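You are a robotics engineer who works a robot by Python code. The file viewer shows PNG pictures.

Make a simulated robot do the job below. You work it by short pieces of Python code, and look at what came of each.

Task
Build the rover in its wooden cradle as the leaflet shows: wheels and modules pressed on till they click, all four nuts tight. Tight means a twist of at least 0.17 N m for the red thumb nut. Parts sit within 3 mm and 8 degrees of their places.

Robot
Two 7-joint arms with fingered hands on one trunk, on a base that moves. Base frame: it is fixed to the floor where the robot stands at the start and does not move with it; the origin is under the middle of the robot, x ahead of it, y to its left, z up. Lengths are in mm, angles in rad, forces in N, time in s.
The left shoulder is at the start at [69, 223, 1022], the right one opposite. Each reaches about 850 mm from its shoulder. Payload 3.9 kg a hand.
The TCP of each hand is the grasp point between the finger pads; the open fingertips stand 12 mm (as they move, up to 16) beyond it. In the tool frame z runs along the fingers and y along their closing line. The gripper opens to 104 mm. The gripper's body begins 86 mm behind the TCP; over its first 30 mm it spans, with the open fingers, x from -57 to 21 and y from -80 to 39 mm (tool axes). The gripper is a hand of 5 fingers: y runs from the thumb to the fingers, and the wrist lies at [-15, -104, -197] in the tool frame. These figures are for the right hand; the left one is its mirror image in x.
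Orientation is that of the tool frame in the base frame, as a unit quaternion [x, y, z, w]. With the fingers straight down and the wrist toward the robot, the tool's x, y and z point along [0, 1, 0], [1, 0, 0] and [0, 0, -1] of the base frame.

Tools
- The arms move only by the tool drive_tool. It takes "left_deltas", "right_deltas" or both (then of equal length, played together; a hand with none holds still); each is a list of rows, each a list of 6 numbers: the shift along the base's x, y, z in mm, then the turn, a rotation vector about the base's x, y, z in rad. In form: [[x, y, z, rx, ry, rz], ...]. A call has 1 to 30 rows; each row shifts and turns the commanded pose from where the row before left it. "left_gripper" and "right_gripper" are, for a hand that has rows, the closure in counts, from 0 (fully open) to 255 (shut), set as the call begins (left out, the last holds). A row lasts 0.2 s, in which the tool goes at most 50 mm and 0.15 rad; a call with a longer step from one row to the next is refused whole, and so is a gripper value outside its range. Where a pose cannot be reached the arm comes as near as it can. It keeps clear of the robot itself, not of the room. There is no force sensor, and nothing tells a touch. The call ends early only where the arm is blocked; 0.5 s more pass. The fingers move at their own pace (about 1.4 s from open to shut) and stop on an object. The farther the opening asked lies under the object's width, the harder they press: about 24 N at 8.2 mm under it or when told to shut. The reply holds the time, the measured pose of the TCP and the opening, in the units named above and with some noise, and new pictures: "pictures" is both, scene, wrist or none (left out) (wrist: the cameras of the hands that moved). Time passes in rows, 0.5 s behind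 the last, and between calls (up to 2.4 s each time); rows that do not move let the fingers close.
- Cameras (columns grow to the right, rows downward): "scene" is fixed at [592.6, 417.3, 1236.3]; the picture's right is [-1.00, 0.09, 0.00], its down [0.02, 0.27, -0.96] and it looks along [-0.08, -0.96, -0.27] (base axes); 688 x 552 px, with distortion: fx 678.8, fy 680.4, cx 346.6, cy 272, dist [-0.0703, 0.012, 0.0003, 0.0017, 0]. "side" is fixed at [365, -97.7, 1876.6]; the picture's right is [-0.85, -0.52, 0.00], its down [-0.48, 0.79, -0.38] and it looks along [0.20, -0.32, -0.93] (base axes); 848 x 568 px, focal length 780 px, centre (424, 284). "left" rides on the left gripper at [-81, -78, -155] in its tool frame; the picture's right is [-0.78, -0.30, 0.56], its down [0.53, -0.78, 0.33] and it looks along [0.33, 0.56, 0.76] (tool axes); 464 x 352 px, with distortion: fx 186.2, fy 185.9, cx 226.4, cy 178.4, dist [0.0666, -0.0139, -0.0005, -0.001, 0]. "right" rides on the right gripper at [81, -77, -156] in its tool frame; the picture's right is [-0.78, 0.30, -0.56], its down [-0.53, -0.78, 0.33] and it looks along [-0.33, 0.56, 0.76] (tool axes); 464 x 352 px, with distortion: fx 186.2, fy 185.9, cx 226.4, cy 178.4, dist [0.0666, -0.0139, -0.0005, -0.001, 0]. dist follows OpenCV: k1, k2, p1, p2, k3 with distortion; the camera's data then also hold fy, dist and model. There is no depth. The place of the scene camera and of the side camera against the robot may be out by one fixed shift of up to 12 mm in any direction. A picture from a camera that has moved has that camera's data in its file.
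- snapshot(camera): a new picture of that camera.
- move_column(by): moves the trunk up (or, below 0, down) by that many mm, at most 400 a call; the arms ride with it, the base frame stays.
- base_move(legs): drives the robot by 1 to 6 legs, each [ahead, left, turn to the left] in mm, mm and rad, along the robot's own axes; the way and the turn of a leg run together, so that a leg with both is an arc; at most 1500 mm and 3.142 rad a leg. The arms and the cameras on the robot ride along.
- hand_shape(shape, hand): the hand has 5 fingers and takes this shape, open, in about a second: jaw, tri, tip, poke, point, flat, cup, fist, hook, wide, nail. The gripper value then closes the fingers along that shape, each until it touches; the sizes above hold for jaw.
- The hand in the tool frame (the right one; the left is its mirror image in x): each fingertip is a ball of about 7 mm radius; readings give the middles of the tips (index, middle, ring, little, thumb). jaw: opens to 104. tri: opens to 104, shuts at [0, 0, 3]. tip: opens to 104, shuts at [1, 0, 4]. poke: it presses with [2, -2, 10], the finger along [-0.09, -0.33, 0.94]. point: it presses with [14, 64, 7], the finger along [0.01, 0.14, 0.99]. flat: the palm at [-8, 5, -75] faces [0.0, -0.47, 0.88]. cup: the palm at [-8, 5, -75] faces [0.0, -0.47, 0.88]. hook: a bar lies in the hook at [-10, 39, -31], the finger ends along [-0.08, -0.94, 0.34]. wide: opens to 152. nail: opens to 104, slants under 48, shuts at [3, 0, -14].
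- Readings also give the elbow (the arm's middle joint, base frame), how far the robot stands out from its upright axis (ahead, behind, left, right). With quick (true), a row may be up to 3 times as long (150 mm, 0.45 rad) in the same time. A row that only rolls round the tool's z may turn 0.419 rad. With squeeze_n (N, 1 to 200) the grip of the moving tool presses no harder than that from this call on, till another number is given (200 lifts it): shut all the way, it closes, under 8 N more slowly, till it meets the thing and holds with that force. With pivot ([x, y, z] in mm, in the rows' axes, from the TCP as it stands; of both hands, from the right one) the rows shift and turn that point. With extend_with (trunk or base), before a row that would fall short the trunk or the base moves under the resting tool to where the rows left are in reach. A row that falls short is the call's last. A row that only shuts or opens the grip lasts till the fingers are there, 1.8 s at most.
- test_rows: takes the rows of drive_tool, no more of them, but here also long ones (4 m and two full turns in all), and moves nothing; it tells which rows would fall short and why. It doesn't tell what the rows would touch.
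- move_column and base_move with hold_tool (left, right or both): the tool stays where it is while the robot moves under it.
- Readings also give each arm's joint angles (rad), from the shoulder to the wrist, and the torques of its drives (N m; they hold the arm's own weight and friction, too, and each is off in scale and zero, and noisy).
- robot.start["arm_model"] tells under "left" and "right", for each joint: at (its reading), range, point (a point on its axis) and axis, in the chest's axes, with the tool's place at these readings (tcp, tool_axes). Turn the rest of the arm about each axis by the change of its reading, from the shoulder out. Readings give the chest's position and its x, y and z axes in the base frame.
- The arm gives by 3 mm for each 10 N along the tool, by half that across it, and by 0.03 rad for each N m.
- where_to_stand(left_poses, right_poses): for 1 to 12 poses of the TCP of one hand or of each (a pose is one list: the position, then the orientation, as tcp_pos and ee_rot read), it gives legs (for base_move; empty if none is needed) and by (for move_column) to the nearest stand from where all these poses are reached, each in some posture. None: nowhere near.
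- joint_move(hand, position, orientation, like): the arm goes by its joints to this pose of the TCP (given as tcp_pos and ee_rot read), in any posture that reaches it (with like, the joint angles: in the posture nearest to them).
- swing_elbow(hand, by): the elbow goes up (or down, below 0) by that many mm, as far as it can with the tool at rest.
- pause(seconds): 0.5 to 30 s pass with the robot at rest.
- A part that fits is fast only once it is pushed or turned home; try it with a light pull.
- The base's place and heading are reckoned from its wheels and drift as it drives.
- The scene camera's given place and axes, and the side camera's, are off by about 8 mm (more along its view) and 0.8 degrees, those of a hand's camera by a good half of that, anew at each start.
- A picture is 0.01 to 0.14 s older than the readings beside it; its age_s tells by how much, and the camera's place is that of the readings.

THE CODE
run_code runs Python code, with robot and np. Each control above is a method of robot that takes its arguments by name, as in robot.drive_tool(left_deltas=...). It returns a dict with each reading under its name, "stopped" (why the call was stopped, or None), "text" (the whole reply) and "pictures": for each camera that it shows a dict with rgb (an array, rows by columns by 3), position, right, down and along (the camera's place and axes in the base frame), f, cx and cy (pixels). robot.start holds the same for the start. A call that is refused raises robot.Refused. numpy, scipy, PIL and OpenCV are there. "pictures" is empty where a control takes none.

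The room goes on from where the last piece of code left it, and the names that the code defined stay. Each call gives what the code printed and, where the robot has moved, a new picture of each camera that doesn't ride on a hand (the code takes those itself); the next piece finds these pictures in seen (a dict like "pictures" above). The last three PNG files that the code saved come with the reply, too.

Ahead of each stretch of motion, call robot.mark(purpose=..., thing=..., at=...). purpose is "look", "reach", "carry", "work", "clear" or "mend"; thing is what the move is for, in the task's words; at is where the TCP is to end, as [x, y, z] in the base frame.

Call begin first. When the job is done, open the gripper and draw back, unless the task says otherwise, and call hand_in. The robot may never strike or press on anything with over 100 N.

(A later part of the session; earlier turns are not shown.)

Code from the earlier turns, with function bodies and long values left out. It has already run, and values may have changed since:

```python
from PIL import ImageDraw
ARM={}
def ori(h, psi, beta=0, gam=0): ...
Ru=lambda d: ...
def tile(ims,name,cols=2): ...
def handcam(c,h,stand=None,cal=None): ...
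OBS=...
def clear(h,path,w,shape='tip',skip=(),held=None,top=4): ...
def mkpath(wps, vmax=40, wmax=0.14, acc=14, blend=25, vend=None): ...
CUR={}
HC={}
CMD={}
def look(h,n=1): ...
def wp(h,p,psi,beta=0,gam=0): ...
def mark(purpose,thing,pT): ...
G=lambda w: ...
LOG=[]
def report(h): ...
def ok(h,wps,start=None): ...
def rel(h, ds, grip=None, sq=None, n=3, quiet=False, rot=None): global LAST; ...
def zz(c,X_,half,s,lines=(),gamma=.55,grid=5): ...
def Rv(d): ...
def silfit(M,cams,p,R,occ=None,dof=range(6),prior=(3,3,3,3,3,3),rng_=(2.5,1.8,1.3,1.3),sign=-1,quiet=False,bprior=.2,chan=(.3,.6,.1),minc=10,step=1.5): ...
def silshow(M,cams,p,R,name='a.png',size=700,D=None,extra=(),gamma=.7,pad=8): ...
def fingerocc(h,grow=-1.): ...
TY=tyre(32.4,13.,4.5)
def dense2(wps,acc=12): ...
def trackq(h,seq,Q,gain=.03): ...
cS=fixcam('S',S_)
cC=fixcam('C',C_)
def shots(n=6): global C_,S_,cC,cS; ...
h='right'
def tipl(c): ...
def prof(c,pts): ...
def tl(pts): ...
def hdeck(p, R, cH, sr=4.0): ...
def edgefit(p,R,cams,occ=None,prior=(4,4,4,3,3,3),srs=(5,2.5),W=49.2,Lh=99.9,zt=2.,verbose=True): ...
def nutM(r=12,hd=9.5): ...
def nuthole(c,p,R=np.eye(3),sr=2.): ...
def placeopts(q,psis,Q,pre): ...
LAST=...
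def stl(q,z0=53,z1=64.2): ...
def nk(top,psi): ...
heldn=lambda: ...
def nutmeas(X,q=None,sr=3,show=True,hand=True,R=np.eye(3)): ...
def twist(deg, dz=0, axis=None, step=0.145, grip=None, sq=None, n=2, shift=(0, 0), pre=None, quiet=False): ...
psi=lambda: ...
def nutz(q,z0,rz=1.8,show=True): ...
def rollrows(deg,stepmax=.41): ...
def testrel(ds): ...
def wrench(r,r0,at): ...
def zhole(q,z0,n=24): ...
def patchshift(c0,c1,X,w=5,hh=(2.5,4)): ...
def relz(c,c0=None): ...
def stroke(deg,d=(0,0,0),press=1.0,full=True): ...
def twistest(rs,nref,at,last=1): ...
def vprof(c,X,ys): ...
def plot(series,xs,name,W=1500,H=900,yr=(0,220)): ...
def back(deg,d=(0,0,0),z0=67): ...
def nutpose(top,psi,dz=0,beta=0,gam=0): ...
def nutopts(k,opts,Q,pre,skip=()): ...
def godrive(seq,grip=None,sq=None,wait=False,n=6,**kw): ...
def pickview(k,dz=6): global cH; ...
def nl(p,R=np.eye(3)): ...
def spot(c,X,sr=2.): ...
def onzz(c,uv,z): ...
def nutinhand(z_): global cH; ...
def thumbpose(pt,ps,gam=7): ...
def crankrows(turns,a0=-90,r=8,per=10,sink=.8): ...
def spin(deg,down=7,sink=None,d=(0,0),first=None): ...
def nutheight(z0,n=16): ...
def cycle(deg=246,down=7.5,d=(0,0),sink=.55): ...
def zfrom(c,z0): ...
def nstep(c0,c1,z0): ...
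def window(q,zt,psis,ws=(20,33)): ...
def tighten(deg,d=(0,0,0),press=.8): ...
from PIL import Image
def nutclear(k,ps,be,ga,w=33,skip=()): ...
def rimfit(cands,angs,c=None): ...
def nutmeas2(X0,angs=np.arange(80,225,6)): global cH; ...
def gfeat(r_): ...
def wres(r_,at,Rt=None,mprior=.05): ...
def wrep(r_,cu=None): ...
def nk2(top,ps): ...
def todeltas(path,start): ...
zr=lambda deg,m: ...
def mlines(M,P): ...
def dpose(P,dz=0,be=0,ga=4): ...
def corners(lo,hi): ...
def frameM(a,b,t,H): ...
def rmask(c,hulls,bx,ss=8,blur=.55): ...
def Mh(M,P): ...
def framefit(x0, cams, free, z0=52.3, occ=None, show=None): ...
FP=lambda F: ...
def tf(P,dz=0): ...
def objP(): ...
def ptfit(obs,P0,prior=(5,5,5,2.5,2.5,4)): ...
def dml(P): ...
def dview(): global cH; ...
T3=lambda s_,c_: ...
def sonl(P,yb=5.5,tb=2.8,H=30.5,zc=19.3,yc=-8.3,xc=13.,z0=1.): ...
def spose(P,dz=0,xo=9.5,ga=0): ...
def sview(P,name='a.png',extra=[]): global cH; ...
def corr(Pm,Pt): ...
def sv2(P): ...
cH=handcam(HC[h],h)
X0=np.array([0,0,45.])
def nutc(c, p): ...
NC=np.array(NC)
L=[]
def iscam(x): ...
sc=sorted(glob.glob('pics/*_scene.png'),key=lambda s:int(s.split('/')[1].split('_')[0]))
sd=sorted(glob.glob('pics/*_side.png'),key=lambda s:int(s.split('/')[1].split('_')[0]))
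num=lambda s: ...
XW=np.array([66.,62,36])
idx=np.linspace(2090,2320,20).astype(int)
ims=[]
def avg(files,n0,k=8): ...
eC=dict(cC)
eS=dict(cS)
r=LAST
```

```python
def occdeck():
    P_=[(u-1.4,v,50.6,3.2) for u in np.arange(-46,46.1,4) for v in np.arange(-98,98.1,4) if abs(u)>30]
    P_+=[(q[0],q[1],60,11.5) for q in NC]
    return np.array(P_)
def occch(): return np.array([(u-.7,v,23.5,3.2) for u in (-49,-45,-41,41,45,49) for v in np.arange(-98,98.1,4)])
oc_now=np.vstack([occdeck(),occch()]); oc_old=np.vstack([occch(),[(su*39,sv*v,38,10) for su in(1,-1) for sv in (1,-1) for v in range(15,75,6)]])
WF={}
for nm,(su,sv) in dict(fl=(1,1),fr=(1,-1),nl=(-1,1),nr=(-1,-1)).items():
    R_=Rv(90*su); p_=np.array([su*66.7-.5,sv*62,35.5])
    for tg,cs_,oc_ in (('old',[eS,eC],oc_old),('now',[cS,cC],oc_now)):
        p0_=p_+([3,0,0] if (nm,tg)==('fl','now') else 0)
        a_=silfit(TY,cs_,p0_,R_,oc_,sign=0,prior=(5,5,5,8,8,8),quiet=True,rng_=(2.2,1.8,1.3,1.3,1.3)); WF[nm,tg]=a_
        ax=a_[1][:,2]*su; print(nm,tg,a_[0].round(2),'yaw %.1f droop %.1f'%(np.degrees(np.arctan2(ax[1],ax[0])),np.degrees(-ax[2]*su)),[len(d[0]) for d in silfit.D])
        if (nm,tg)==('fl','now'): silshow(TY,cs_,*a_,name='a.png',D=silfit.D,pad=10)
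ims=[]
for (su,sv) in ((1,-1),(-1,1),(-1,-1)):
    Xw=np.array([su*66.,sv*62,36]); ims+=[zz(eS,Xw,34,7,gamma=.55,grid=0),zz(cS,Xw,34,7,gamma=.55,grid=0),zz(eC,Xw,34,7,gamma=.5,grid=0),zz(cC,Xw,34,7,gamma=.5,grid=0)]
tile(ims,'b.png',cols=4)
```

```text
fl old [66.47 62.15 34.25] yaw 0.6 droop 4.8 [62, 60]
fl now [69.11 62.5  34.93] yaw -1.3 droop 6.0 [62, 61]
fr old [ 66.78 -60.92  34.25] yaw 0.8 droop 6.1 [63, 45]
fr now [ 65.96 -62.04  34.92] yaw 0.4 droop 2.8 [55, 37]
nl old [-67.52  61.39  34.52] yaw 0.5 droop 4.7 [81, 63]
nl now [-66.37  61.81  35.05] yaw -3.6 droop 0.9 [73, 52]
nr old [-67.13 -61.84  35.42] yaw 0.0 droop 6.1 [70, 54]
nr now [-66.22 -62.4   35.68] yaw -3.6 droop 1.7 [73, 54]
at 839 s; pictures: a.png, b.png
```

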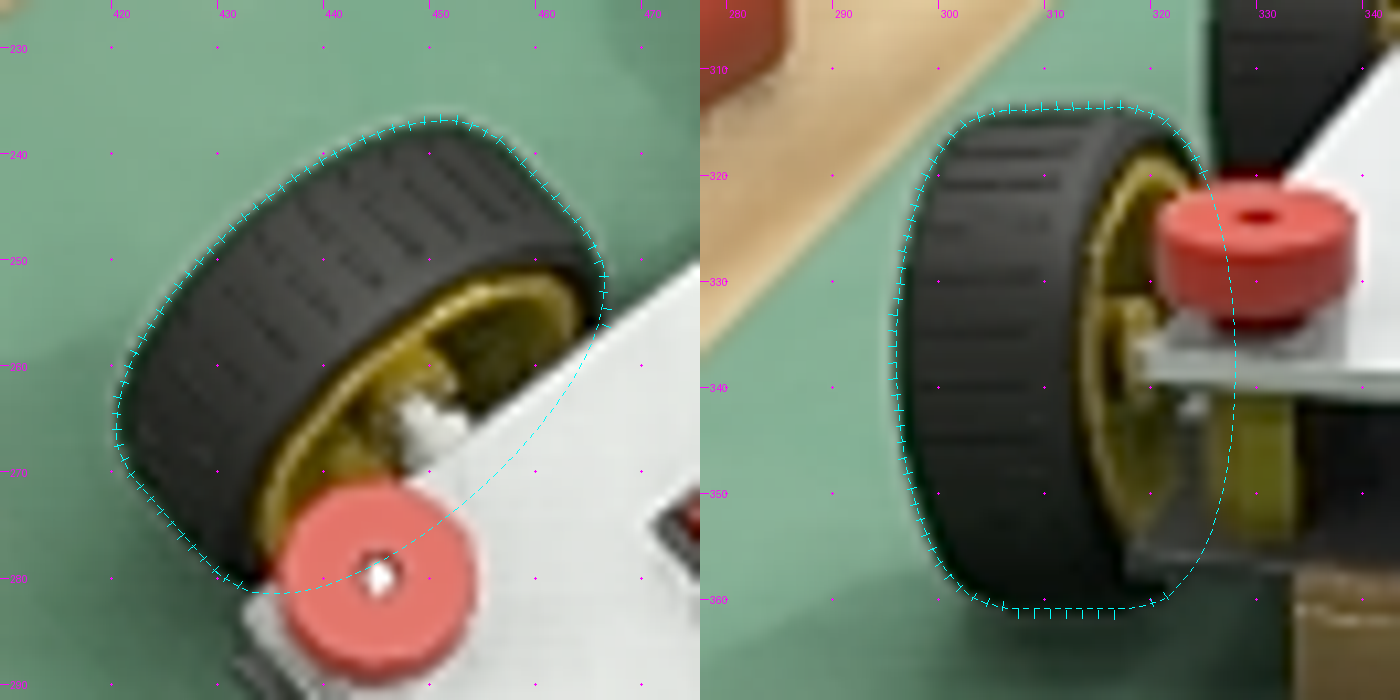

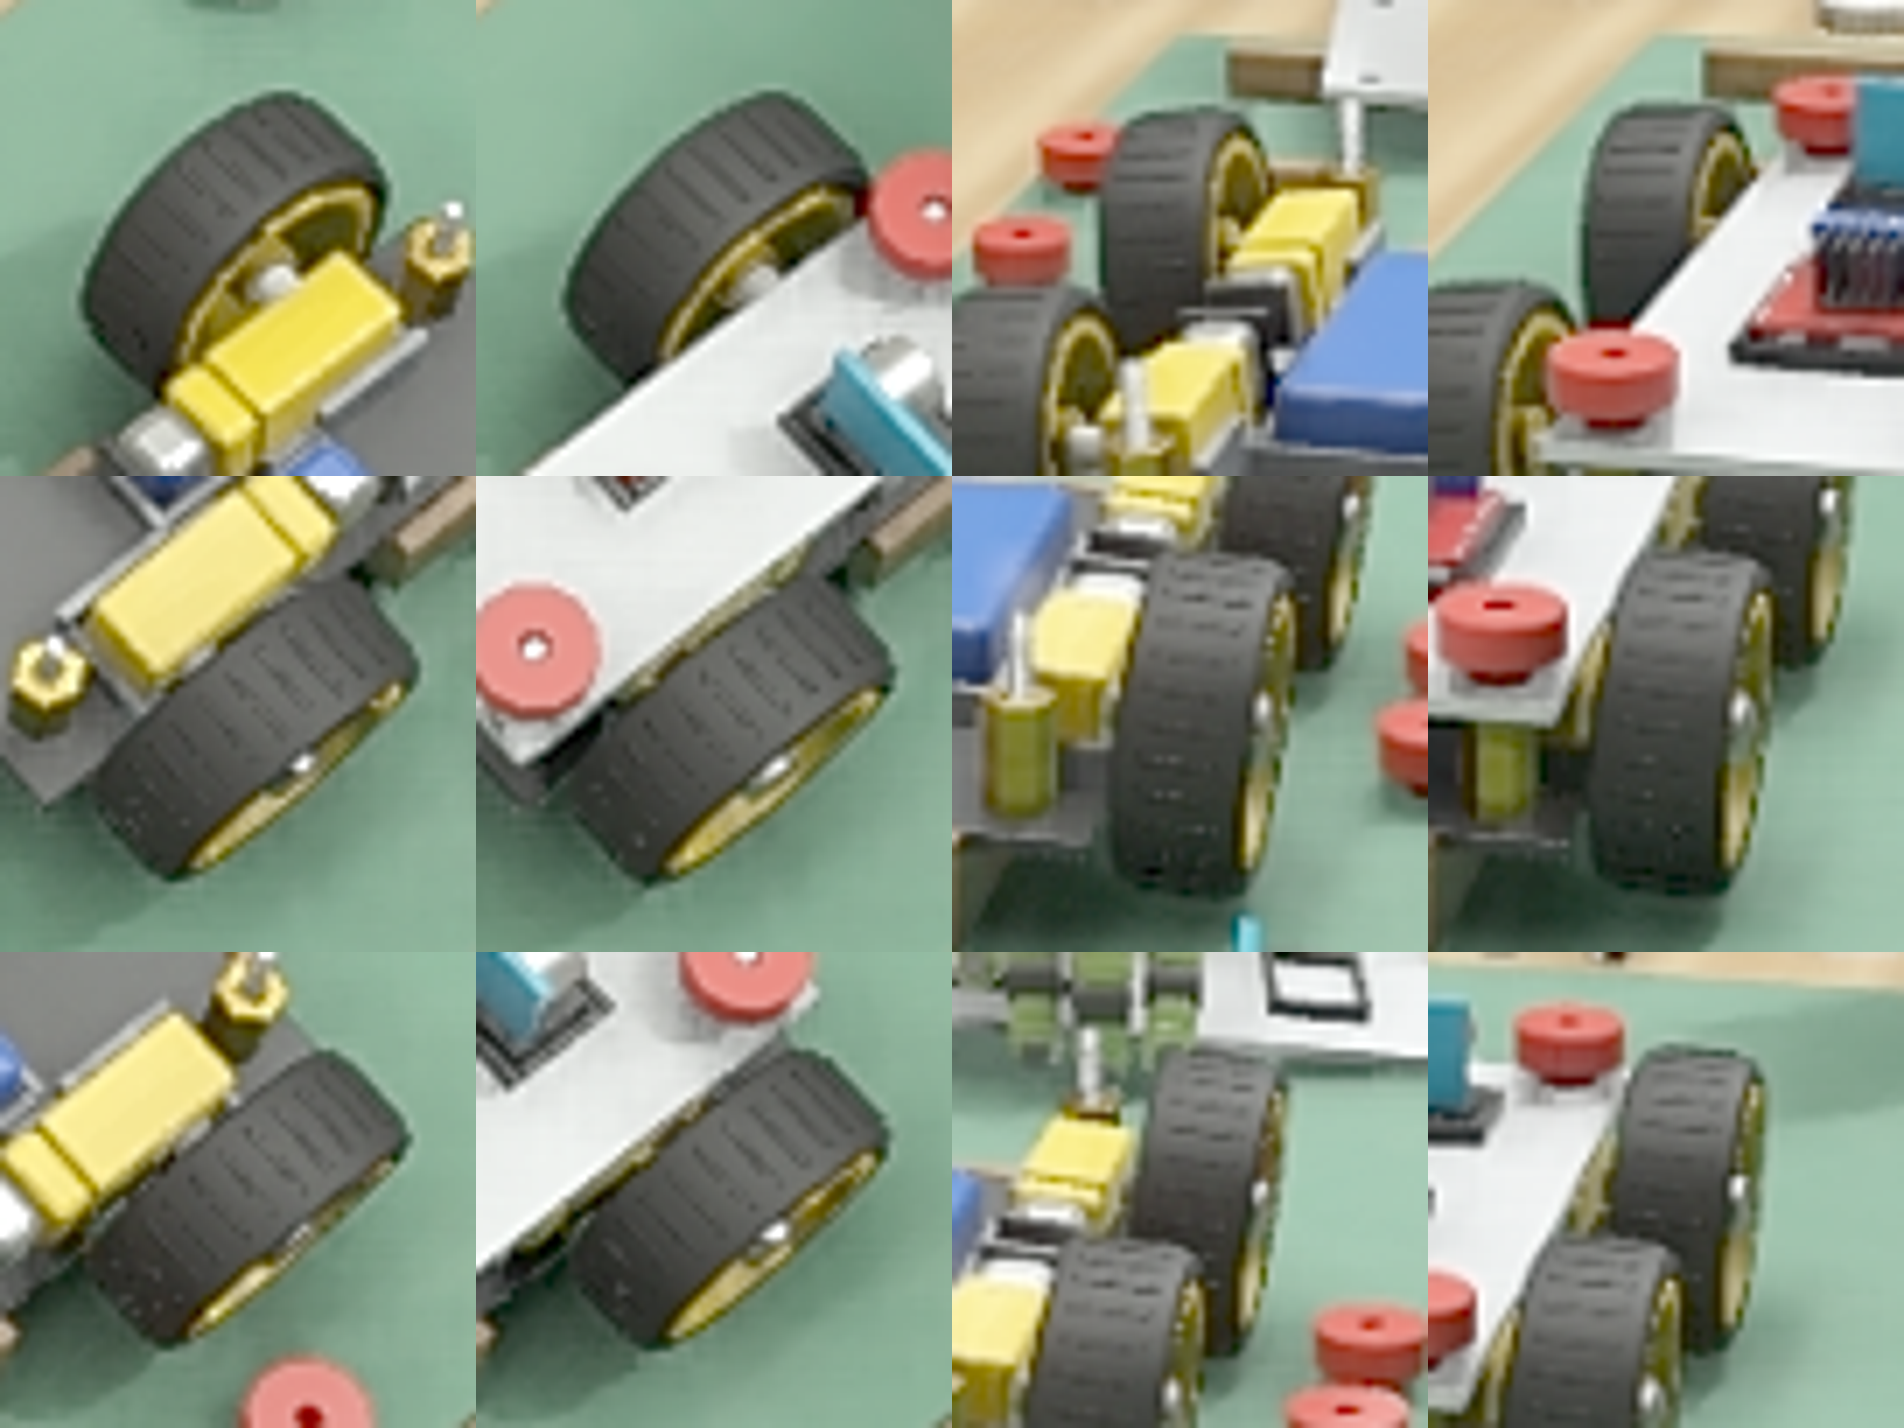

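```python
OBS['Wfl']=('c',np.array([69.1,62.5,35.]),32.5,13.3,0)
OBS['son']=('b',np.array([-1.5,-51,67.]),np.array([23,10,15.5]),np.eye(3))
WC=np.array([69.1,62.4,35.2])
print(ARM[h]['rng'].round(2).tolist())
s0=CMD[h]; q0=np.array(LAST['right_joint angles'])
for beta,rho in ((-29,11.5),(-29,6),(-29,0),(-35,6),(-35,11.5),(-24,11.5)):
    Rg=Ru(rho)@ori(h,90,beta); pg=WC-Rg@[0,-1,3.3]
    seqw=[s0,wp(h,[40,-40,165],85,beta*.6),(pg-Rg[:,2]*62+[0,0,8],Rg),(pg,Rg)]
    path=mkpath(seqw); Qs,mg=trackq(h,seqw,q0)
    print(beta,rho,Rg[:,2].round(2),Rg[:,1].round(2),pg.round(1),len(path),ok(h,path,s0),'q',Qs[-1].round(2),'marg',mg[-1].min().round(2))
    print('   ',clear(h,dense2(seqw),83,'tip',top=5))
    print('   closed+pressed',clear(h,[(pg+[-9,0,0],Rg)],58,'tip',skip=('Wfl',),top=4))
```

```text
[[-1.15, 2.97], [-0.4, 2.57], [-2.57, 2.57], [0.03, 2.51], [-2.86, 2.86], [-2.01, 2.01], [-3.0, 3.0]]
-29 11.5 [-0.48  0.17 -0.86] [0.   0.98 0.2 ] [70.7 62.8 38.2] 14 True q [ 1.39  0.07 -1.18  0.67  2.09 -1.52 -0.91] marg 0.47
    [(2.3, 'Wfl', 'curl', 37), (4.2, 'cradleA', 'tip', 37), (9.9, 'chassis', 'tip', 37), (13.1, 'Mfl', 'tip', 37), (17.8, 'deck', 'tip', 37)]
   closed+pressed [(0.9, 'chassis', 'tip', 0), (4.1, 'Mfl', 'tip', 0), (7.6, 'cradleA', 'tip', 0), (8.2, 'deck', 'tip', 0)]
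-29 6 [-0.48  0.09 -0.87] [0.   0.99 0.1 ] [70.7 63.1 38.2] 14 True q [ 1.43  0.04 -1.23  0.64  2.06 -1.54 -0.86] marg 0.44
    [(2.3, 'Wfl', 'curl', 37), (4.4, 'cradleA', 'tip', 37), (9.9, 'chassis', 'tip', 37), (13.1, 'Mfl', 'tip', 37), (19.2, 'deck', 'tip', 37)]
   closed+pressed [(0.9, 'chassis', 'tip', 0), (4.1, 'Mfl', 'tip', 0), (7.7, 'cradleA', 'tip', 0), (9.4, 'deck', 'tip', 0)]
-29 0 [-0.48  0.   -0.87] [0. 1. 0.] [70.7 63.4 38.1] 14 True q [ 1.61 -0.4  -1.35  0.03  2.05 -1.85 -1.33] marg 0.0
    [(2.3, 'Wfl', 'curl', 38), (6.5, 'cradleA', 'tip', 38), (10.1, 'chassis', 'tip', 38), (13.1, 'Mfl', 'tip', 38), (18.0, 'deck', 'tip', 38)]
   closed+pressed [(1.4, 'chassis', 'tip', 0), (4.1, 'Mfl', 'tip', 0), (9.0, 'cradleA', 'tip', 0), (10.1, 'deck', 'tip', 0)]
right hand would fall short: row 10, 11 (row 10: the arm is stretched; short by 4.0 mm and 0.0 rad; another posture of the arm reaches the last pose; with extend_with the robot looks for a place from which the rows are in reach)
-35 6 [-0.57  0.09 -0.81] [0.   0.99 0.1 ] [71.  63.1 38. ] 14 False q [ 1.49 -0.17 -1.22  0.16  2.09 -1.73 -1.03] marg 0.13
    [(4.5, 'cradleA', 'tip', 38), (4.9, 'Wfl', 'curl', 38), (10.0, 'chassis', 'tip', 38), (13.2, 'Mfl', 'tip', 38), (19.2, 'deck', 'tip', 38)]
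   closed+pressed [(1.0, 'chassis', 'tip', 0), (4.2, 'Mfl', 'tip', 0), (7.7, 'cradleA', 'tip', 0), (10.0, 'deck', 'tip', 0)]
right hand would fall short: row 11 (row 11: the arm is stretched; short by 30.0 mm and 0.052 rad; another posture of the arm reaches the last pose; with extend_with the robot looks for a place from which the rows are in reach)
-35 11.5 [-0.57  0.16 -0.8 ] [0.   0.98 0.2 ] [71.  62.8 38. ] 14 False q [ 1.43 -0.07 -1.16  0.35  2.11 -1.67 -1.  ] marg 0.32
    [(4.3, 'cradleA', 'tip', 38), (4.9, 'Wfl', 'curl', 38), (10.0, 'chassis', 'tip', 38), (13.2, 'Mfl', 'tip', 38), (17.8, 'deck', 'tip', 38)]
   closed+pressed [(1.0, 'chassis', 'tip', 0), (4.2, 'Mfl', 'tip', 0), (7.6, 'cradleA', 'tip', 0), (8.2, 'deck', 'tip', 0)]
-24 11.5 [-0.41  0.18 -0.9 ] [0.   0.98 0.2 ] [70.4 62.8 38.4] 14 True q [ 1.37  0.14 -1.18  0.84  2.04 -1.43 -0.87] marg 0.54
    [(-0.0, 'Wfl', 'curl', 37), (4.1, 'cradleA', 'tip', 37), (9.8, 'chassis', 'tip', 37), (13.0, 'Mfl', 'tip', 37), (17.8, 'deck', 'tip', 37)]
   closed+pressed [(0.8, 'chassis', 'tip', 0), (4.0, 'Mfl', 'tip', 0), (7.6, 'cradleA', 'tip', 0), (8.1, 'nA', 'tip', 0)]
at 839 s; pictures: scene, side
```

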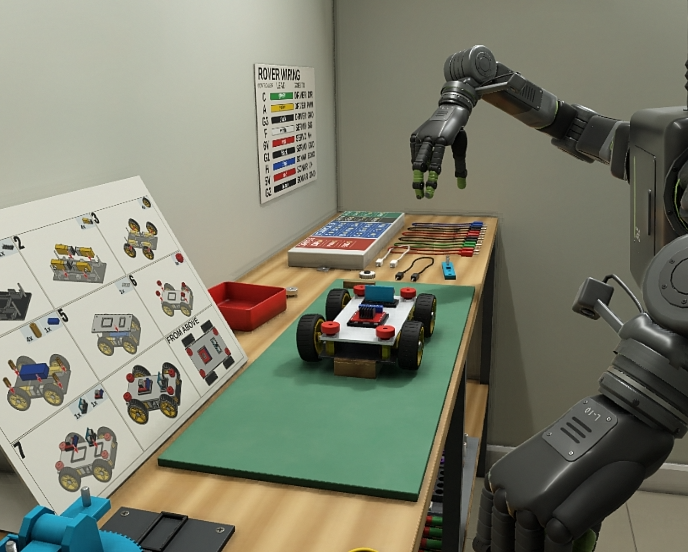

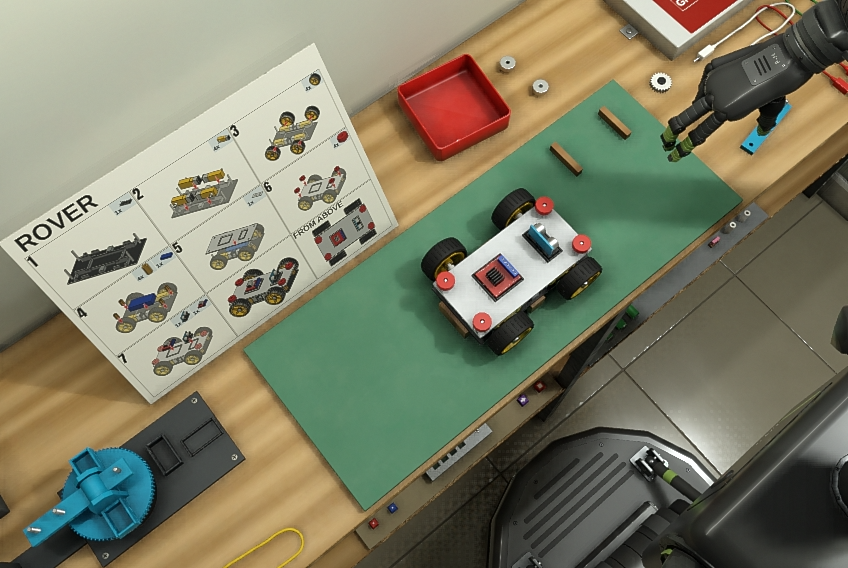

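```python
Rg=Ru(11.5)@ori(h,90,-29); pg=np.array([72.,63.,39.8])
seqw=[CMD[h],wp(h,[40,-30,165],85,-15),(pg+[14,-5,68],Rg),(pg,Rg)]
path=mkpath(seqw); print(len(path),ok(h,path,seqw[0]),clear(h,dense2(seqw),84,'tip',top=6), clear(h,path,84,'tip',top=3))
assert ok(h,path,seqw[0])
mark('mend','wheel',pg)
r=robot.hand_shape(shape='tip',hand='right'); print(r['stopped'],r['right_shape'],r['right_width'])
godrive(seqw,grip=G(84),sq=200); wrep(LAST)
def wview(name='a.png',P=None):
    global cH
    shots(12); cH=handcam(HC[h],h); Xw=np.array([68.,62,40])
    tile([zz(cS,Xw,50,9,lines=tipl(cS),gamma=.55,grid=0),zz(cC,Xw,50,9,lines=tipl(cC),gamma=.5,grid=0),zz(cH,Xw,75,6,lines=tipl(cH),gamma=.6,grid=0)],name,cols=2)
wview()
```

```text
14 True [(3.6, 'Wfl', 'curl', 37), (5.4, 'cradleA', 'tip', 37), (11.2, 'chassis', 'tip', 37), (14.4, 'Mfl', 'tip', 37), (19.1, 'deck', 'tip', 37), (20.3, 'mat', 'tip', 37)] [(3.6, 'Wfl', 'curl', 13), (5.4, 'cradleA', 'tip', 13), (11.2, 'chassis', 'tip', 13)]
None tip 95.1
right t 843.9 at [71.2 62.1 40.3] err [-0.79 -0.85  0.52] [-0.43  0.05 -0.06] w 91.5 idx [ 0.5 45.2  6.4] th [  0.6 -50.    2.3] q [ 1.43  0.09 -1.28  0.69  2.19 -1.48 -0.91]
   model: Ftool [0.  0.2 0.4] twist 0.044 chi2 0.8
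at 848 s; pictures: scene, side, a.png
```

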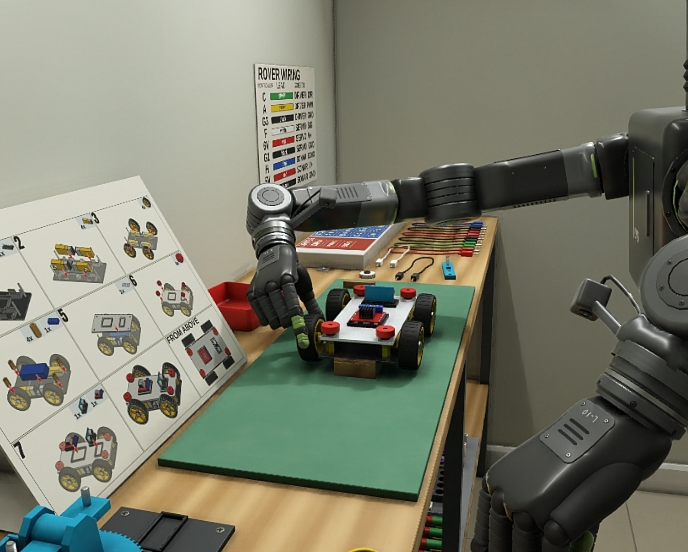

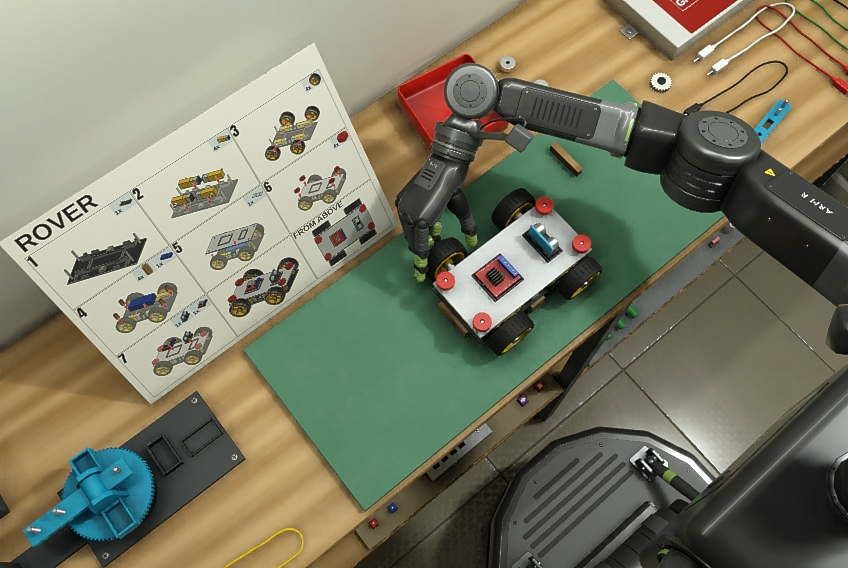

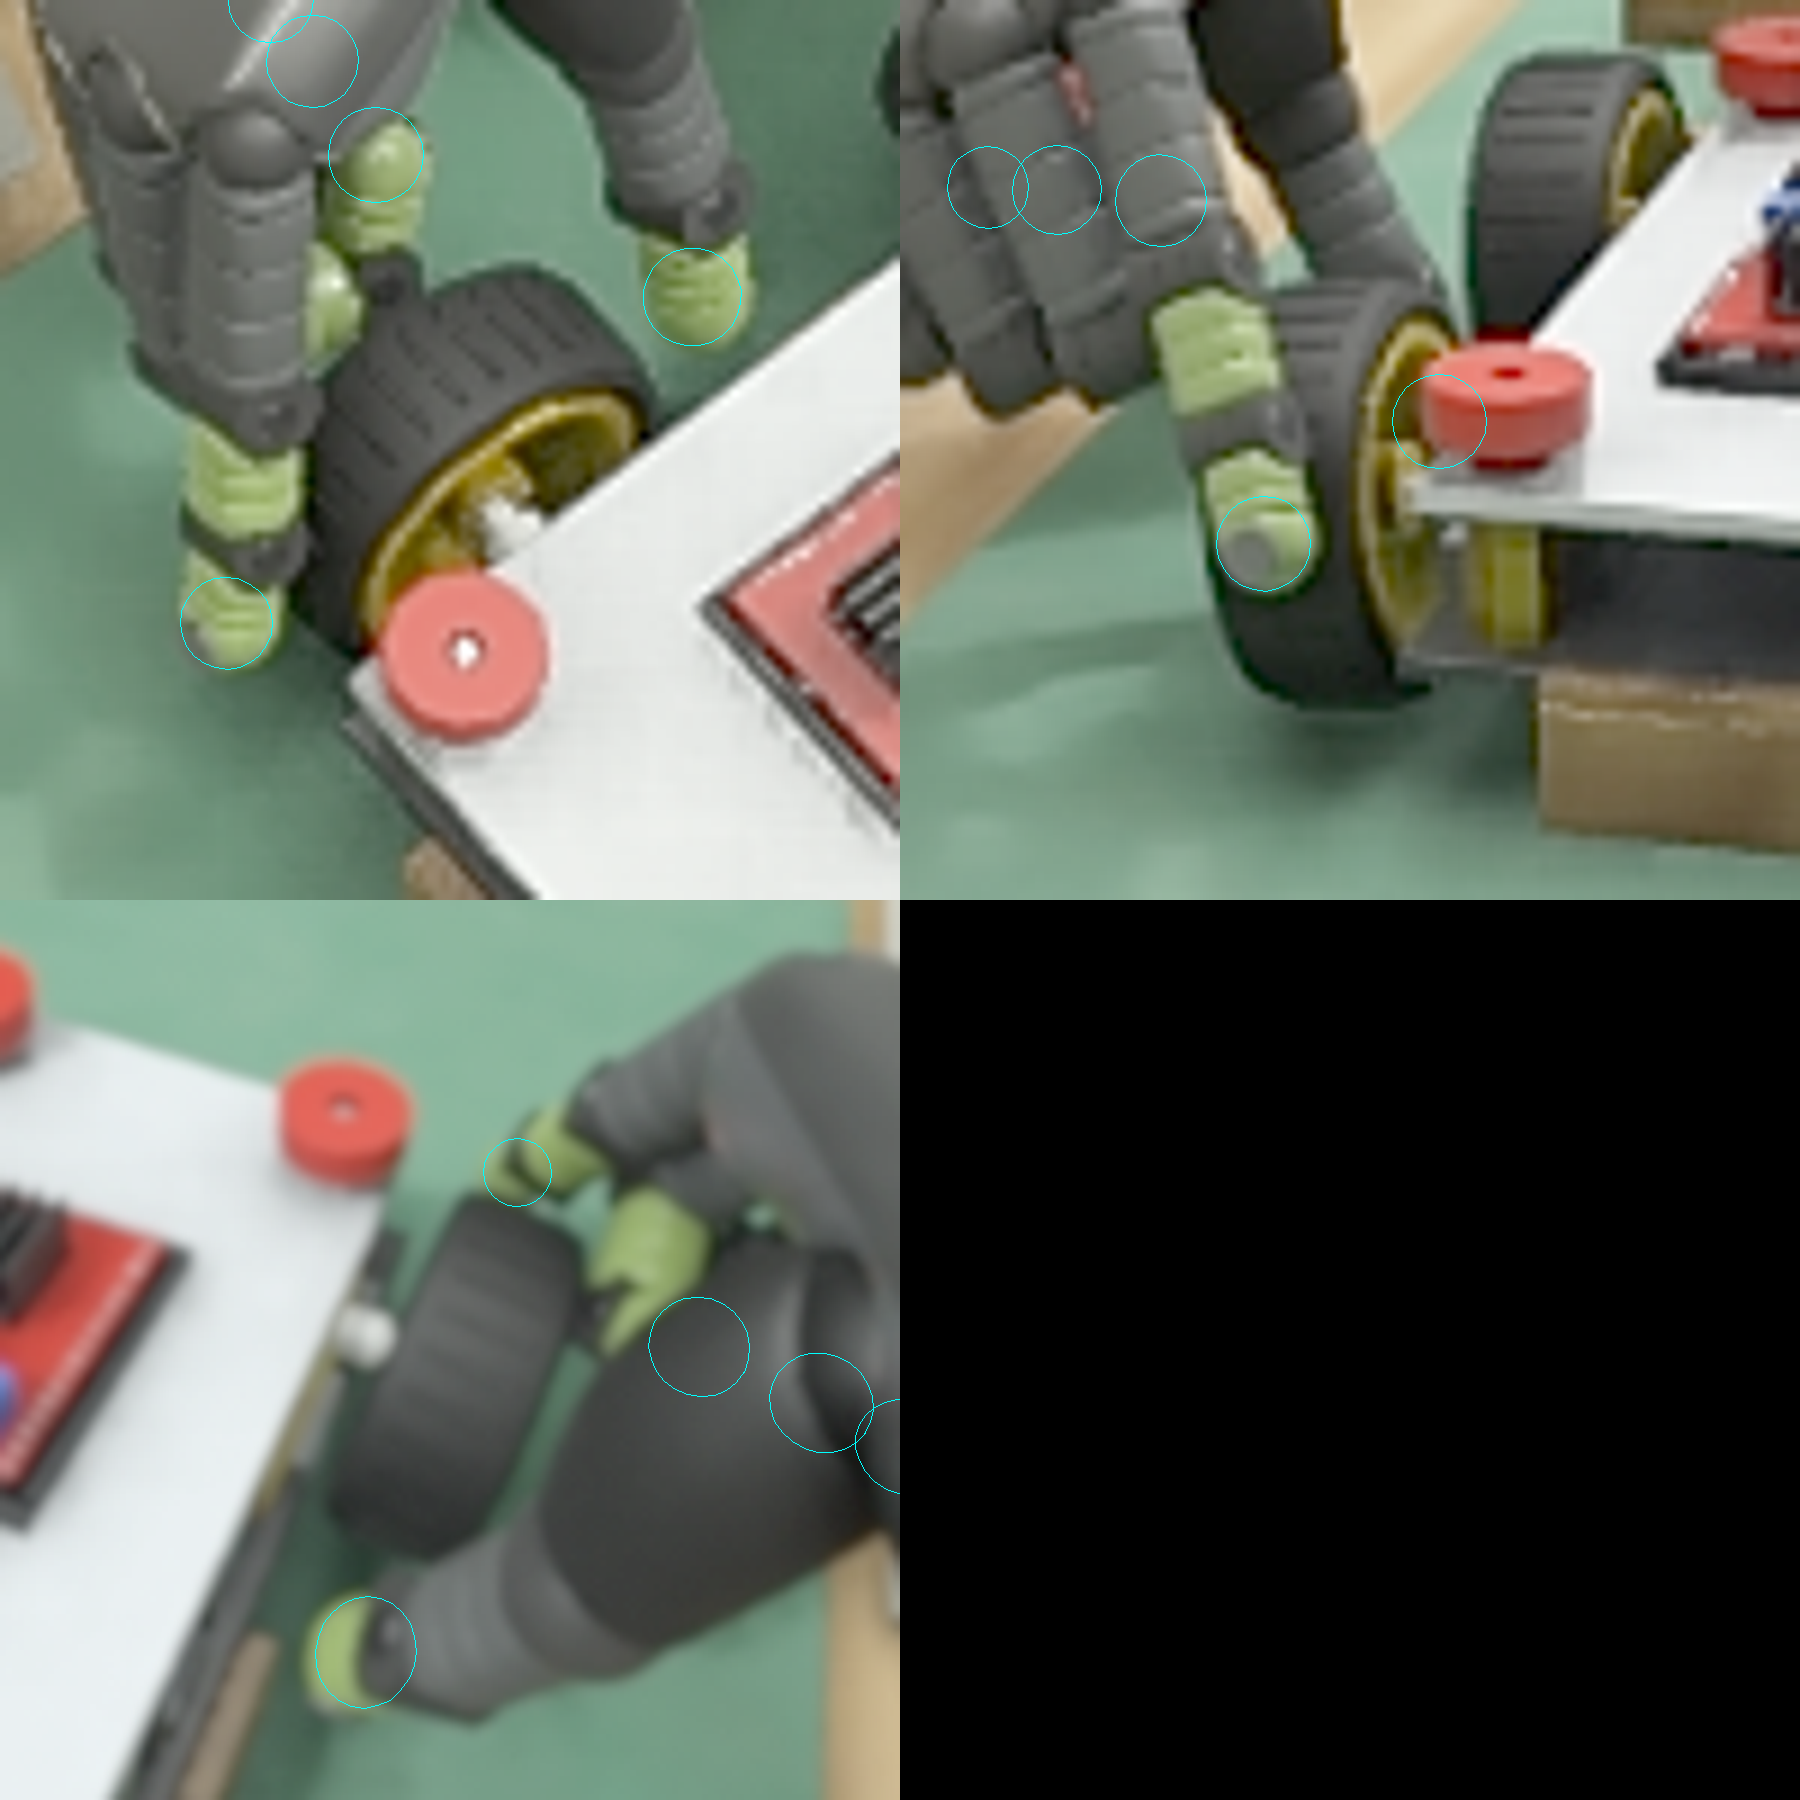

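```python
mark('mend','wheel',CUR[h][0]+[0,1.8,-0.6])
rel(h,[(0,1.8,-0.6),(0,0,0),(0,0,0),(0,0,0),(0,0,0)],grip=255,sq=200); wrep(LAST)
def wfit(p0=(69,62.5,35),name='b.png'):
    a_=silfit(TY,[cS,cC],np.array(p0,float),Rv(90),np.vstack([oc_now,fingerocc(h,0)]),sign=0,prior=(5,5,5,8,8,8),quiet=True,rng_=(2.2,1.8,1.3,1.3,1.3))
    ax=a_[1][:,2]; print('wheel',a_[0].round(2),'yaw %.1f droop %.1f'%(np.degrees(np.arctan2(ax[1],ax[0])),np.degrees(-ax[2])),[len(d[0]) for d in silfit.D]); return a_
def FT(): 
    x,sd_,c2=wres(LAST,CUR[h][0]); print('F bench',x[:3].round(1),'M',x[3:].round(2))
wview(); wfit(); FT()
```

```text
right t 849.6 at [72.8 62.4 38.8] err [ 0.83 -2.37 -0.37] [-0.48  0.02 -0.1 ] w 78.2 idx [ 0.7 46.4  6. ] th [  0.  -38.1   2.9] q [ 1.43  0.08 -1.28  0.68  2.18 -1.49 -0.91]
   model: Ftool [0.6 2.5 0.2] twist -0.057 chi2 2.8
wheel [68.65 64.36 35.15] yaw 5.2 droop 5.4 [38, 32]
F bench [-0.7  2.5  0.6] M [-0.02 -0.    0.06]
at 850 s; pictures: scene, side, a.png
```

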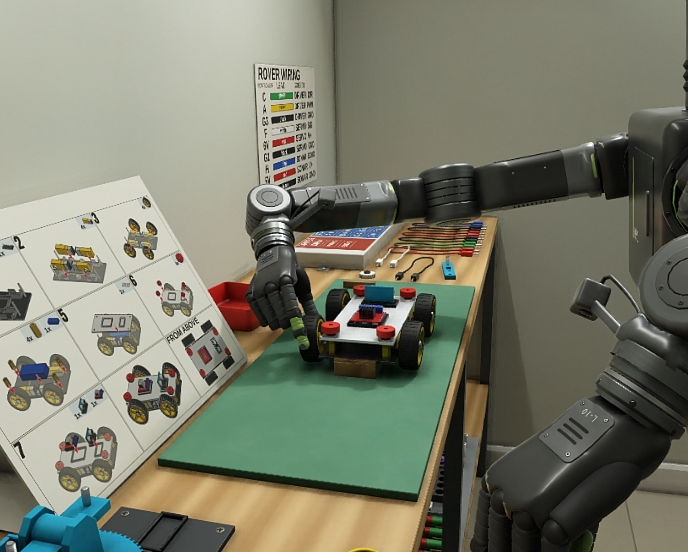

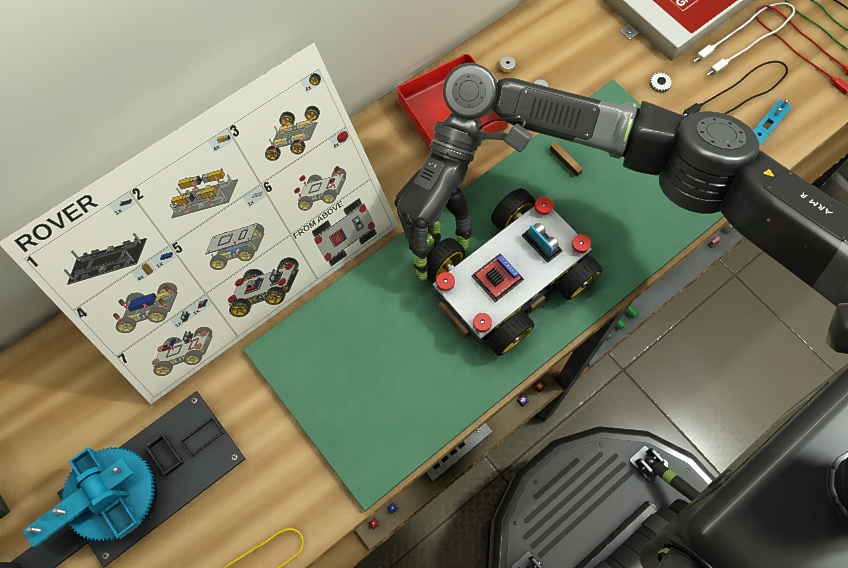

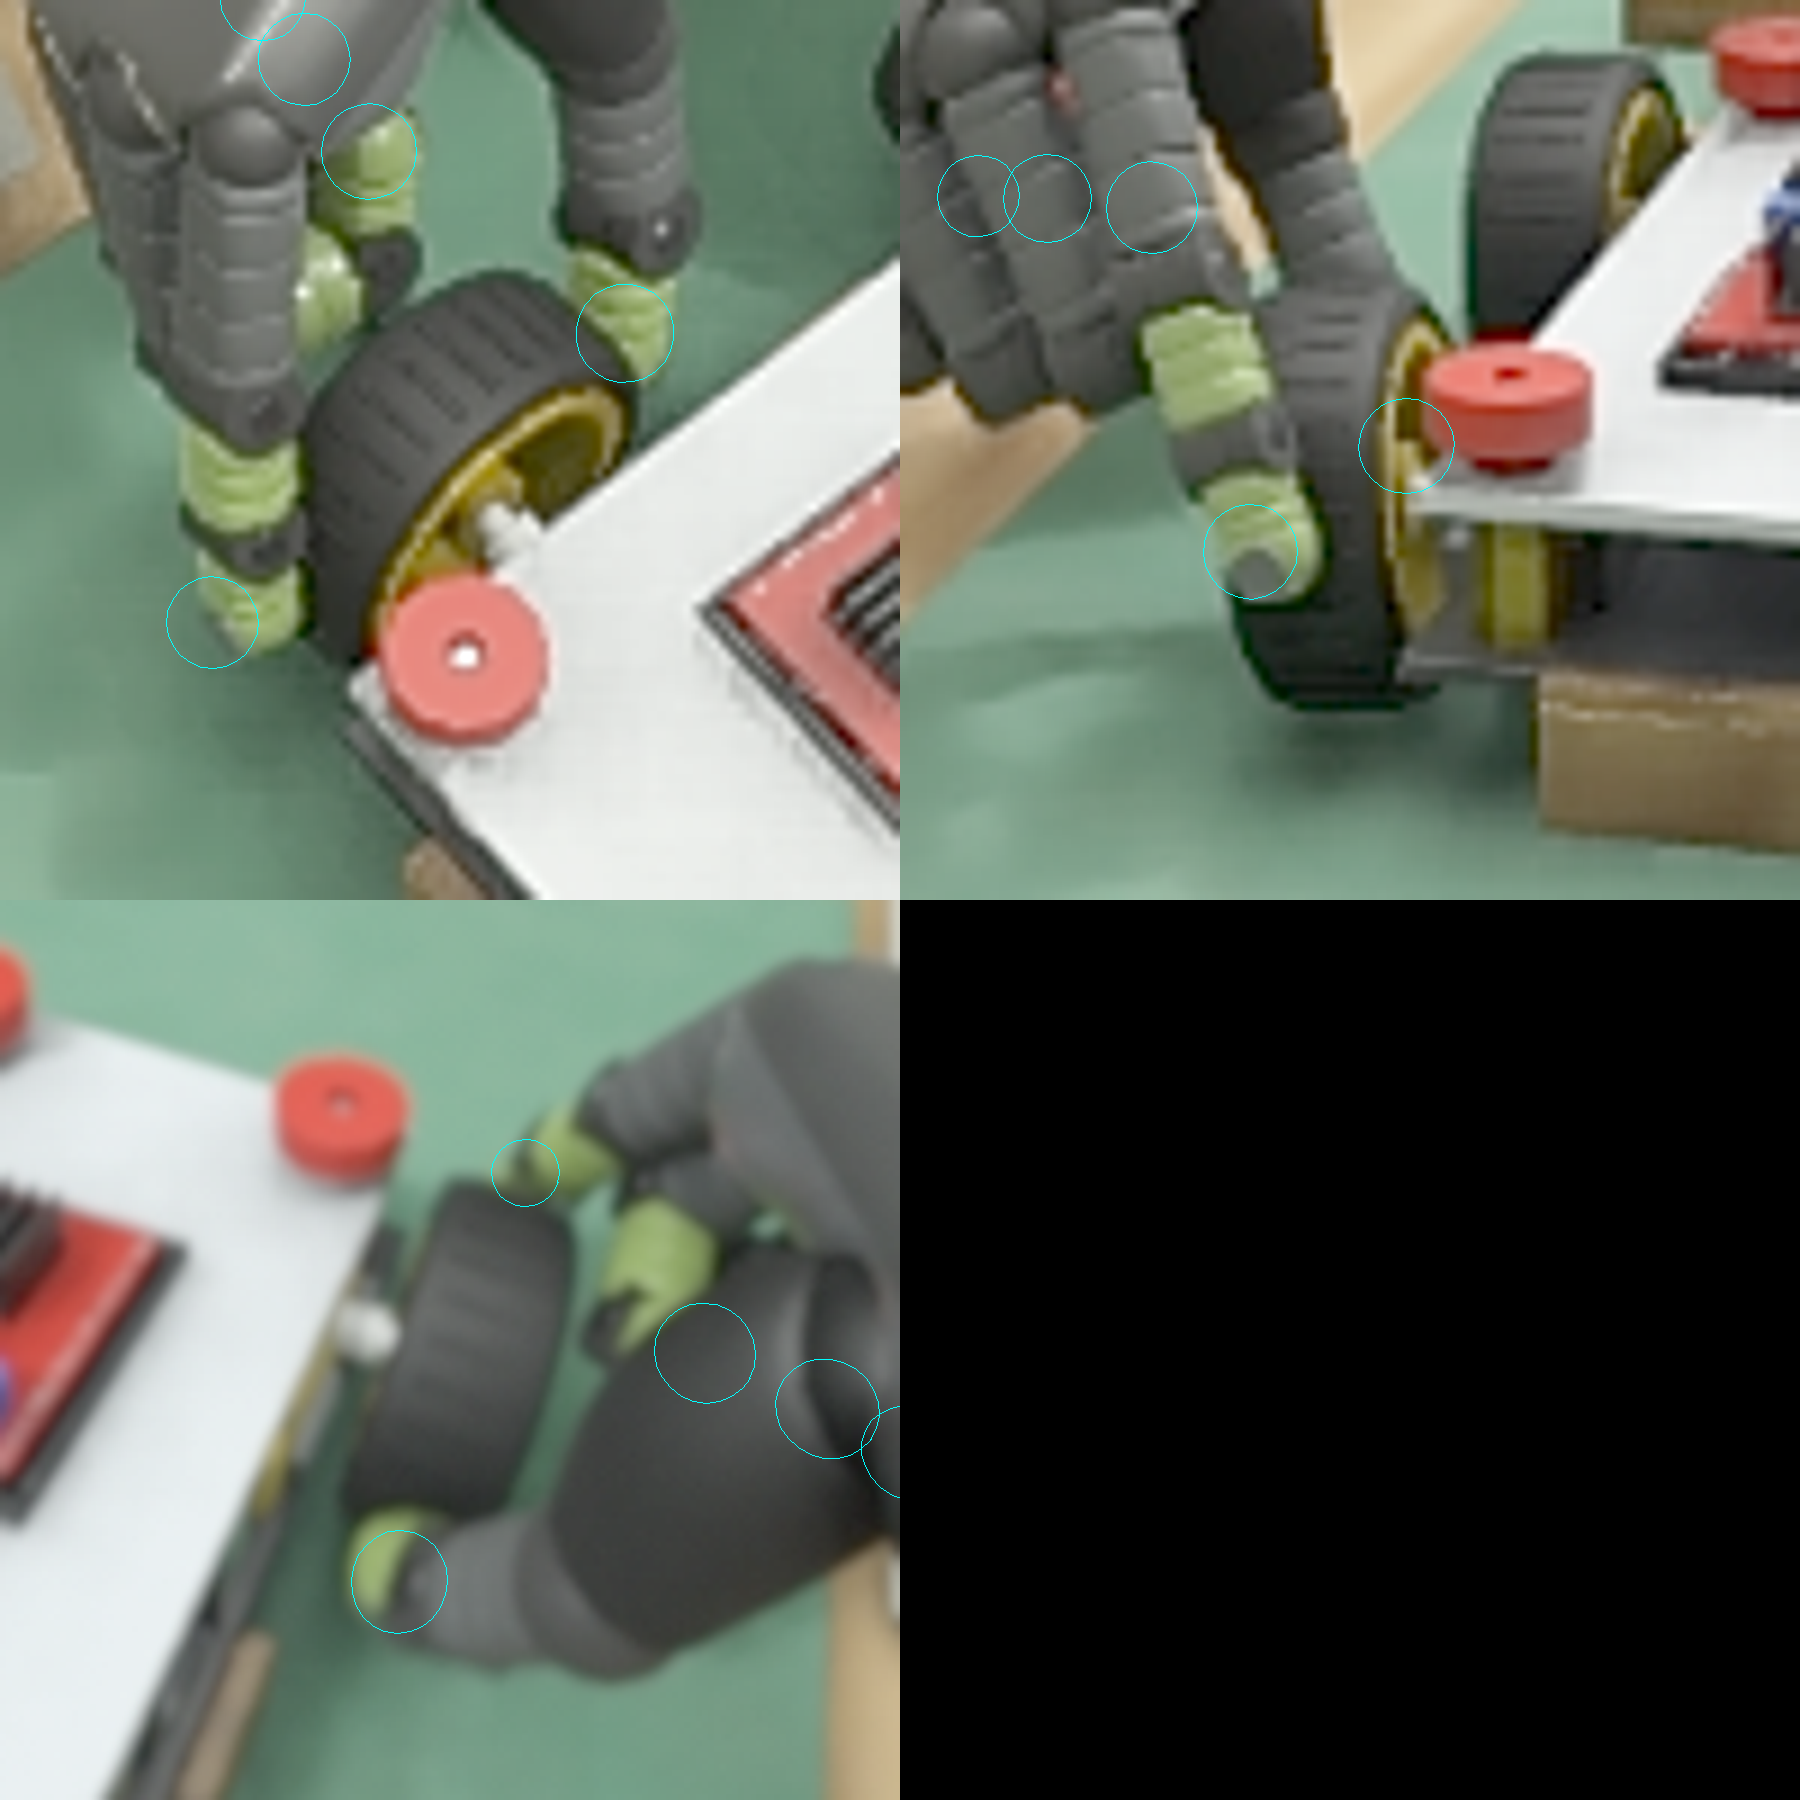

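```python
print(np.round(LAST['right_fingertips'],1).tolist(),LAST['right_width'])
r=robot.pause(seconds=0.5); LAST=r; look(h,3); report(h); print(np.round(r['right_fingertips'],1).tolist(),r['right_width']); FT()
print([l for l in r['text'].split('\n') if 'right' in l][:10])
shots(16); cH=handcam(HC[h],h); Xh=CUR[h][0]+CUR[h][1]@[0,20,-30]
tile([zz(cS,Xh,55,8,lines=tipl(cS),gamma=.55,grid=0),zz(cC,Xh,55,8,lines=tipl(cC),gamma=.5,grid=0),zz(cH,Xh,80,5.5,lines=tipl(cH),gamma=.6,grid=0)],'a.png',cols=2)
# old pictures from the first mounting
ims=[]
for i in np.linspace(330,470,20).astype(int):
    c_=dict(cC); c_['rgb']=np.array(Image.open(sc[i]).convert('RGB')); im=zz(c_,Xh,60,3.2,gamma=.55,grid=0); ImageDraw.Draw(im).text((4,4),'%d #%d'%(i,num(sc[i])),fill=(255,0,255)); ims.append(im)
tile(ims,'b.png',cols=5)
```

```text
[[0.7, 46.4, 6.0], [-8.6, -4.1, -47.8], [-24.5, -6.4, -56.6], [-35.6, -8.5, -62.0], [0.0, -38.1, 2.9]] 78.2
right t 850.3 at [72.6 62.4 38.6] err [ 0.57 -2.43 -0.56] [-0.37  0.05 -0.04] w 65.0 idx [ 1.5 38.   5.8] th [ -1.5 -33.1   3.8] q [ 1.43  0.08 -1.28  0.68  2.18 -1.49 -0.91]
[[1.5, 38.0, 5.8], [-8.8, -3.1, -55.1], [-24.5, -7.3, -61.6], [-36.0, -8.0, -67.8], [-1.5, -33.1, 3.8]] 65.0
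F bench [-1.3  4.2  1.4] M [-0.01 -0.01  0.  ]
['right_tcp_pos: [565.8, -476.7, 897.1]', 'right_ee_rot: [0.14, 0.953, 0.134, -0.231]', 'right_width: 65.0', 'right_shape: tip', 'right_fingertips: [[1.5, 38.0, 5.8], [-8.8, -3.1, -55.1], [-24.5, -7.3, -61.6], [-36.0, -8.0, -67.8], [-1.5, -33.1, 3.8]]', 'right_joint angles: [1.428, 0.08, -1.285, 0.679, 2.185, -1.489, -0.913]', 'right_joint torques: [17.63, -2.25, 5.39, 4.48, 1.48, 0.34, 0.02]', 'right_elbow: [324.8, -694.4, 1051.1]']
at 850 s; pictures: scene, side, a.png, b.png
```

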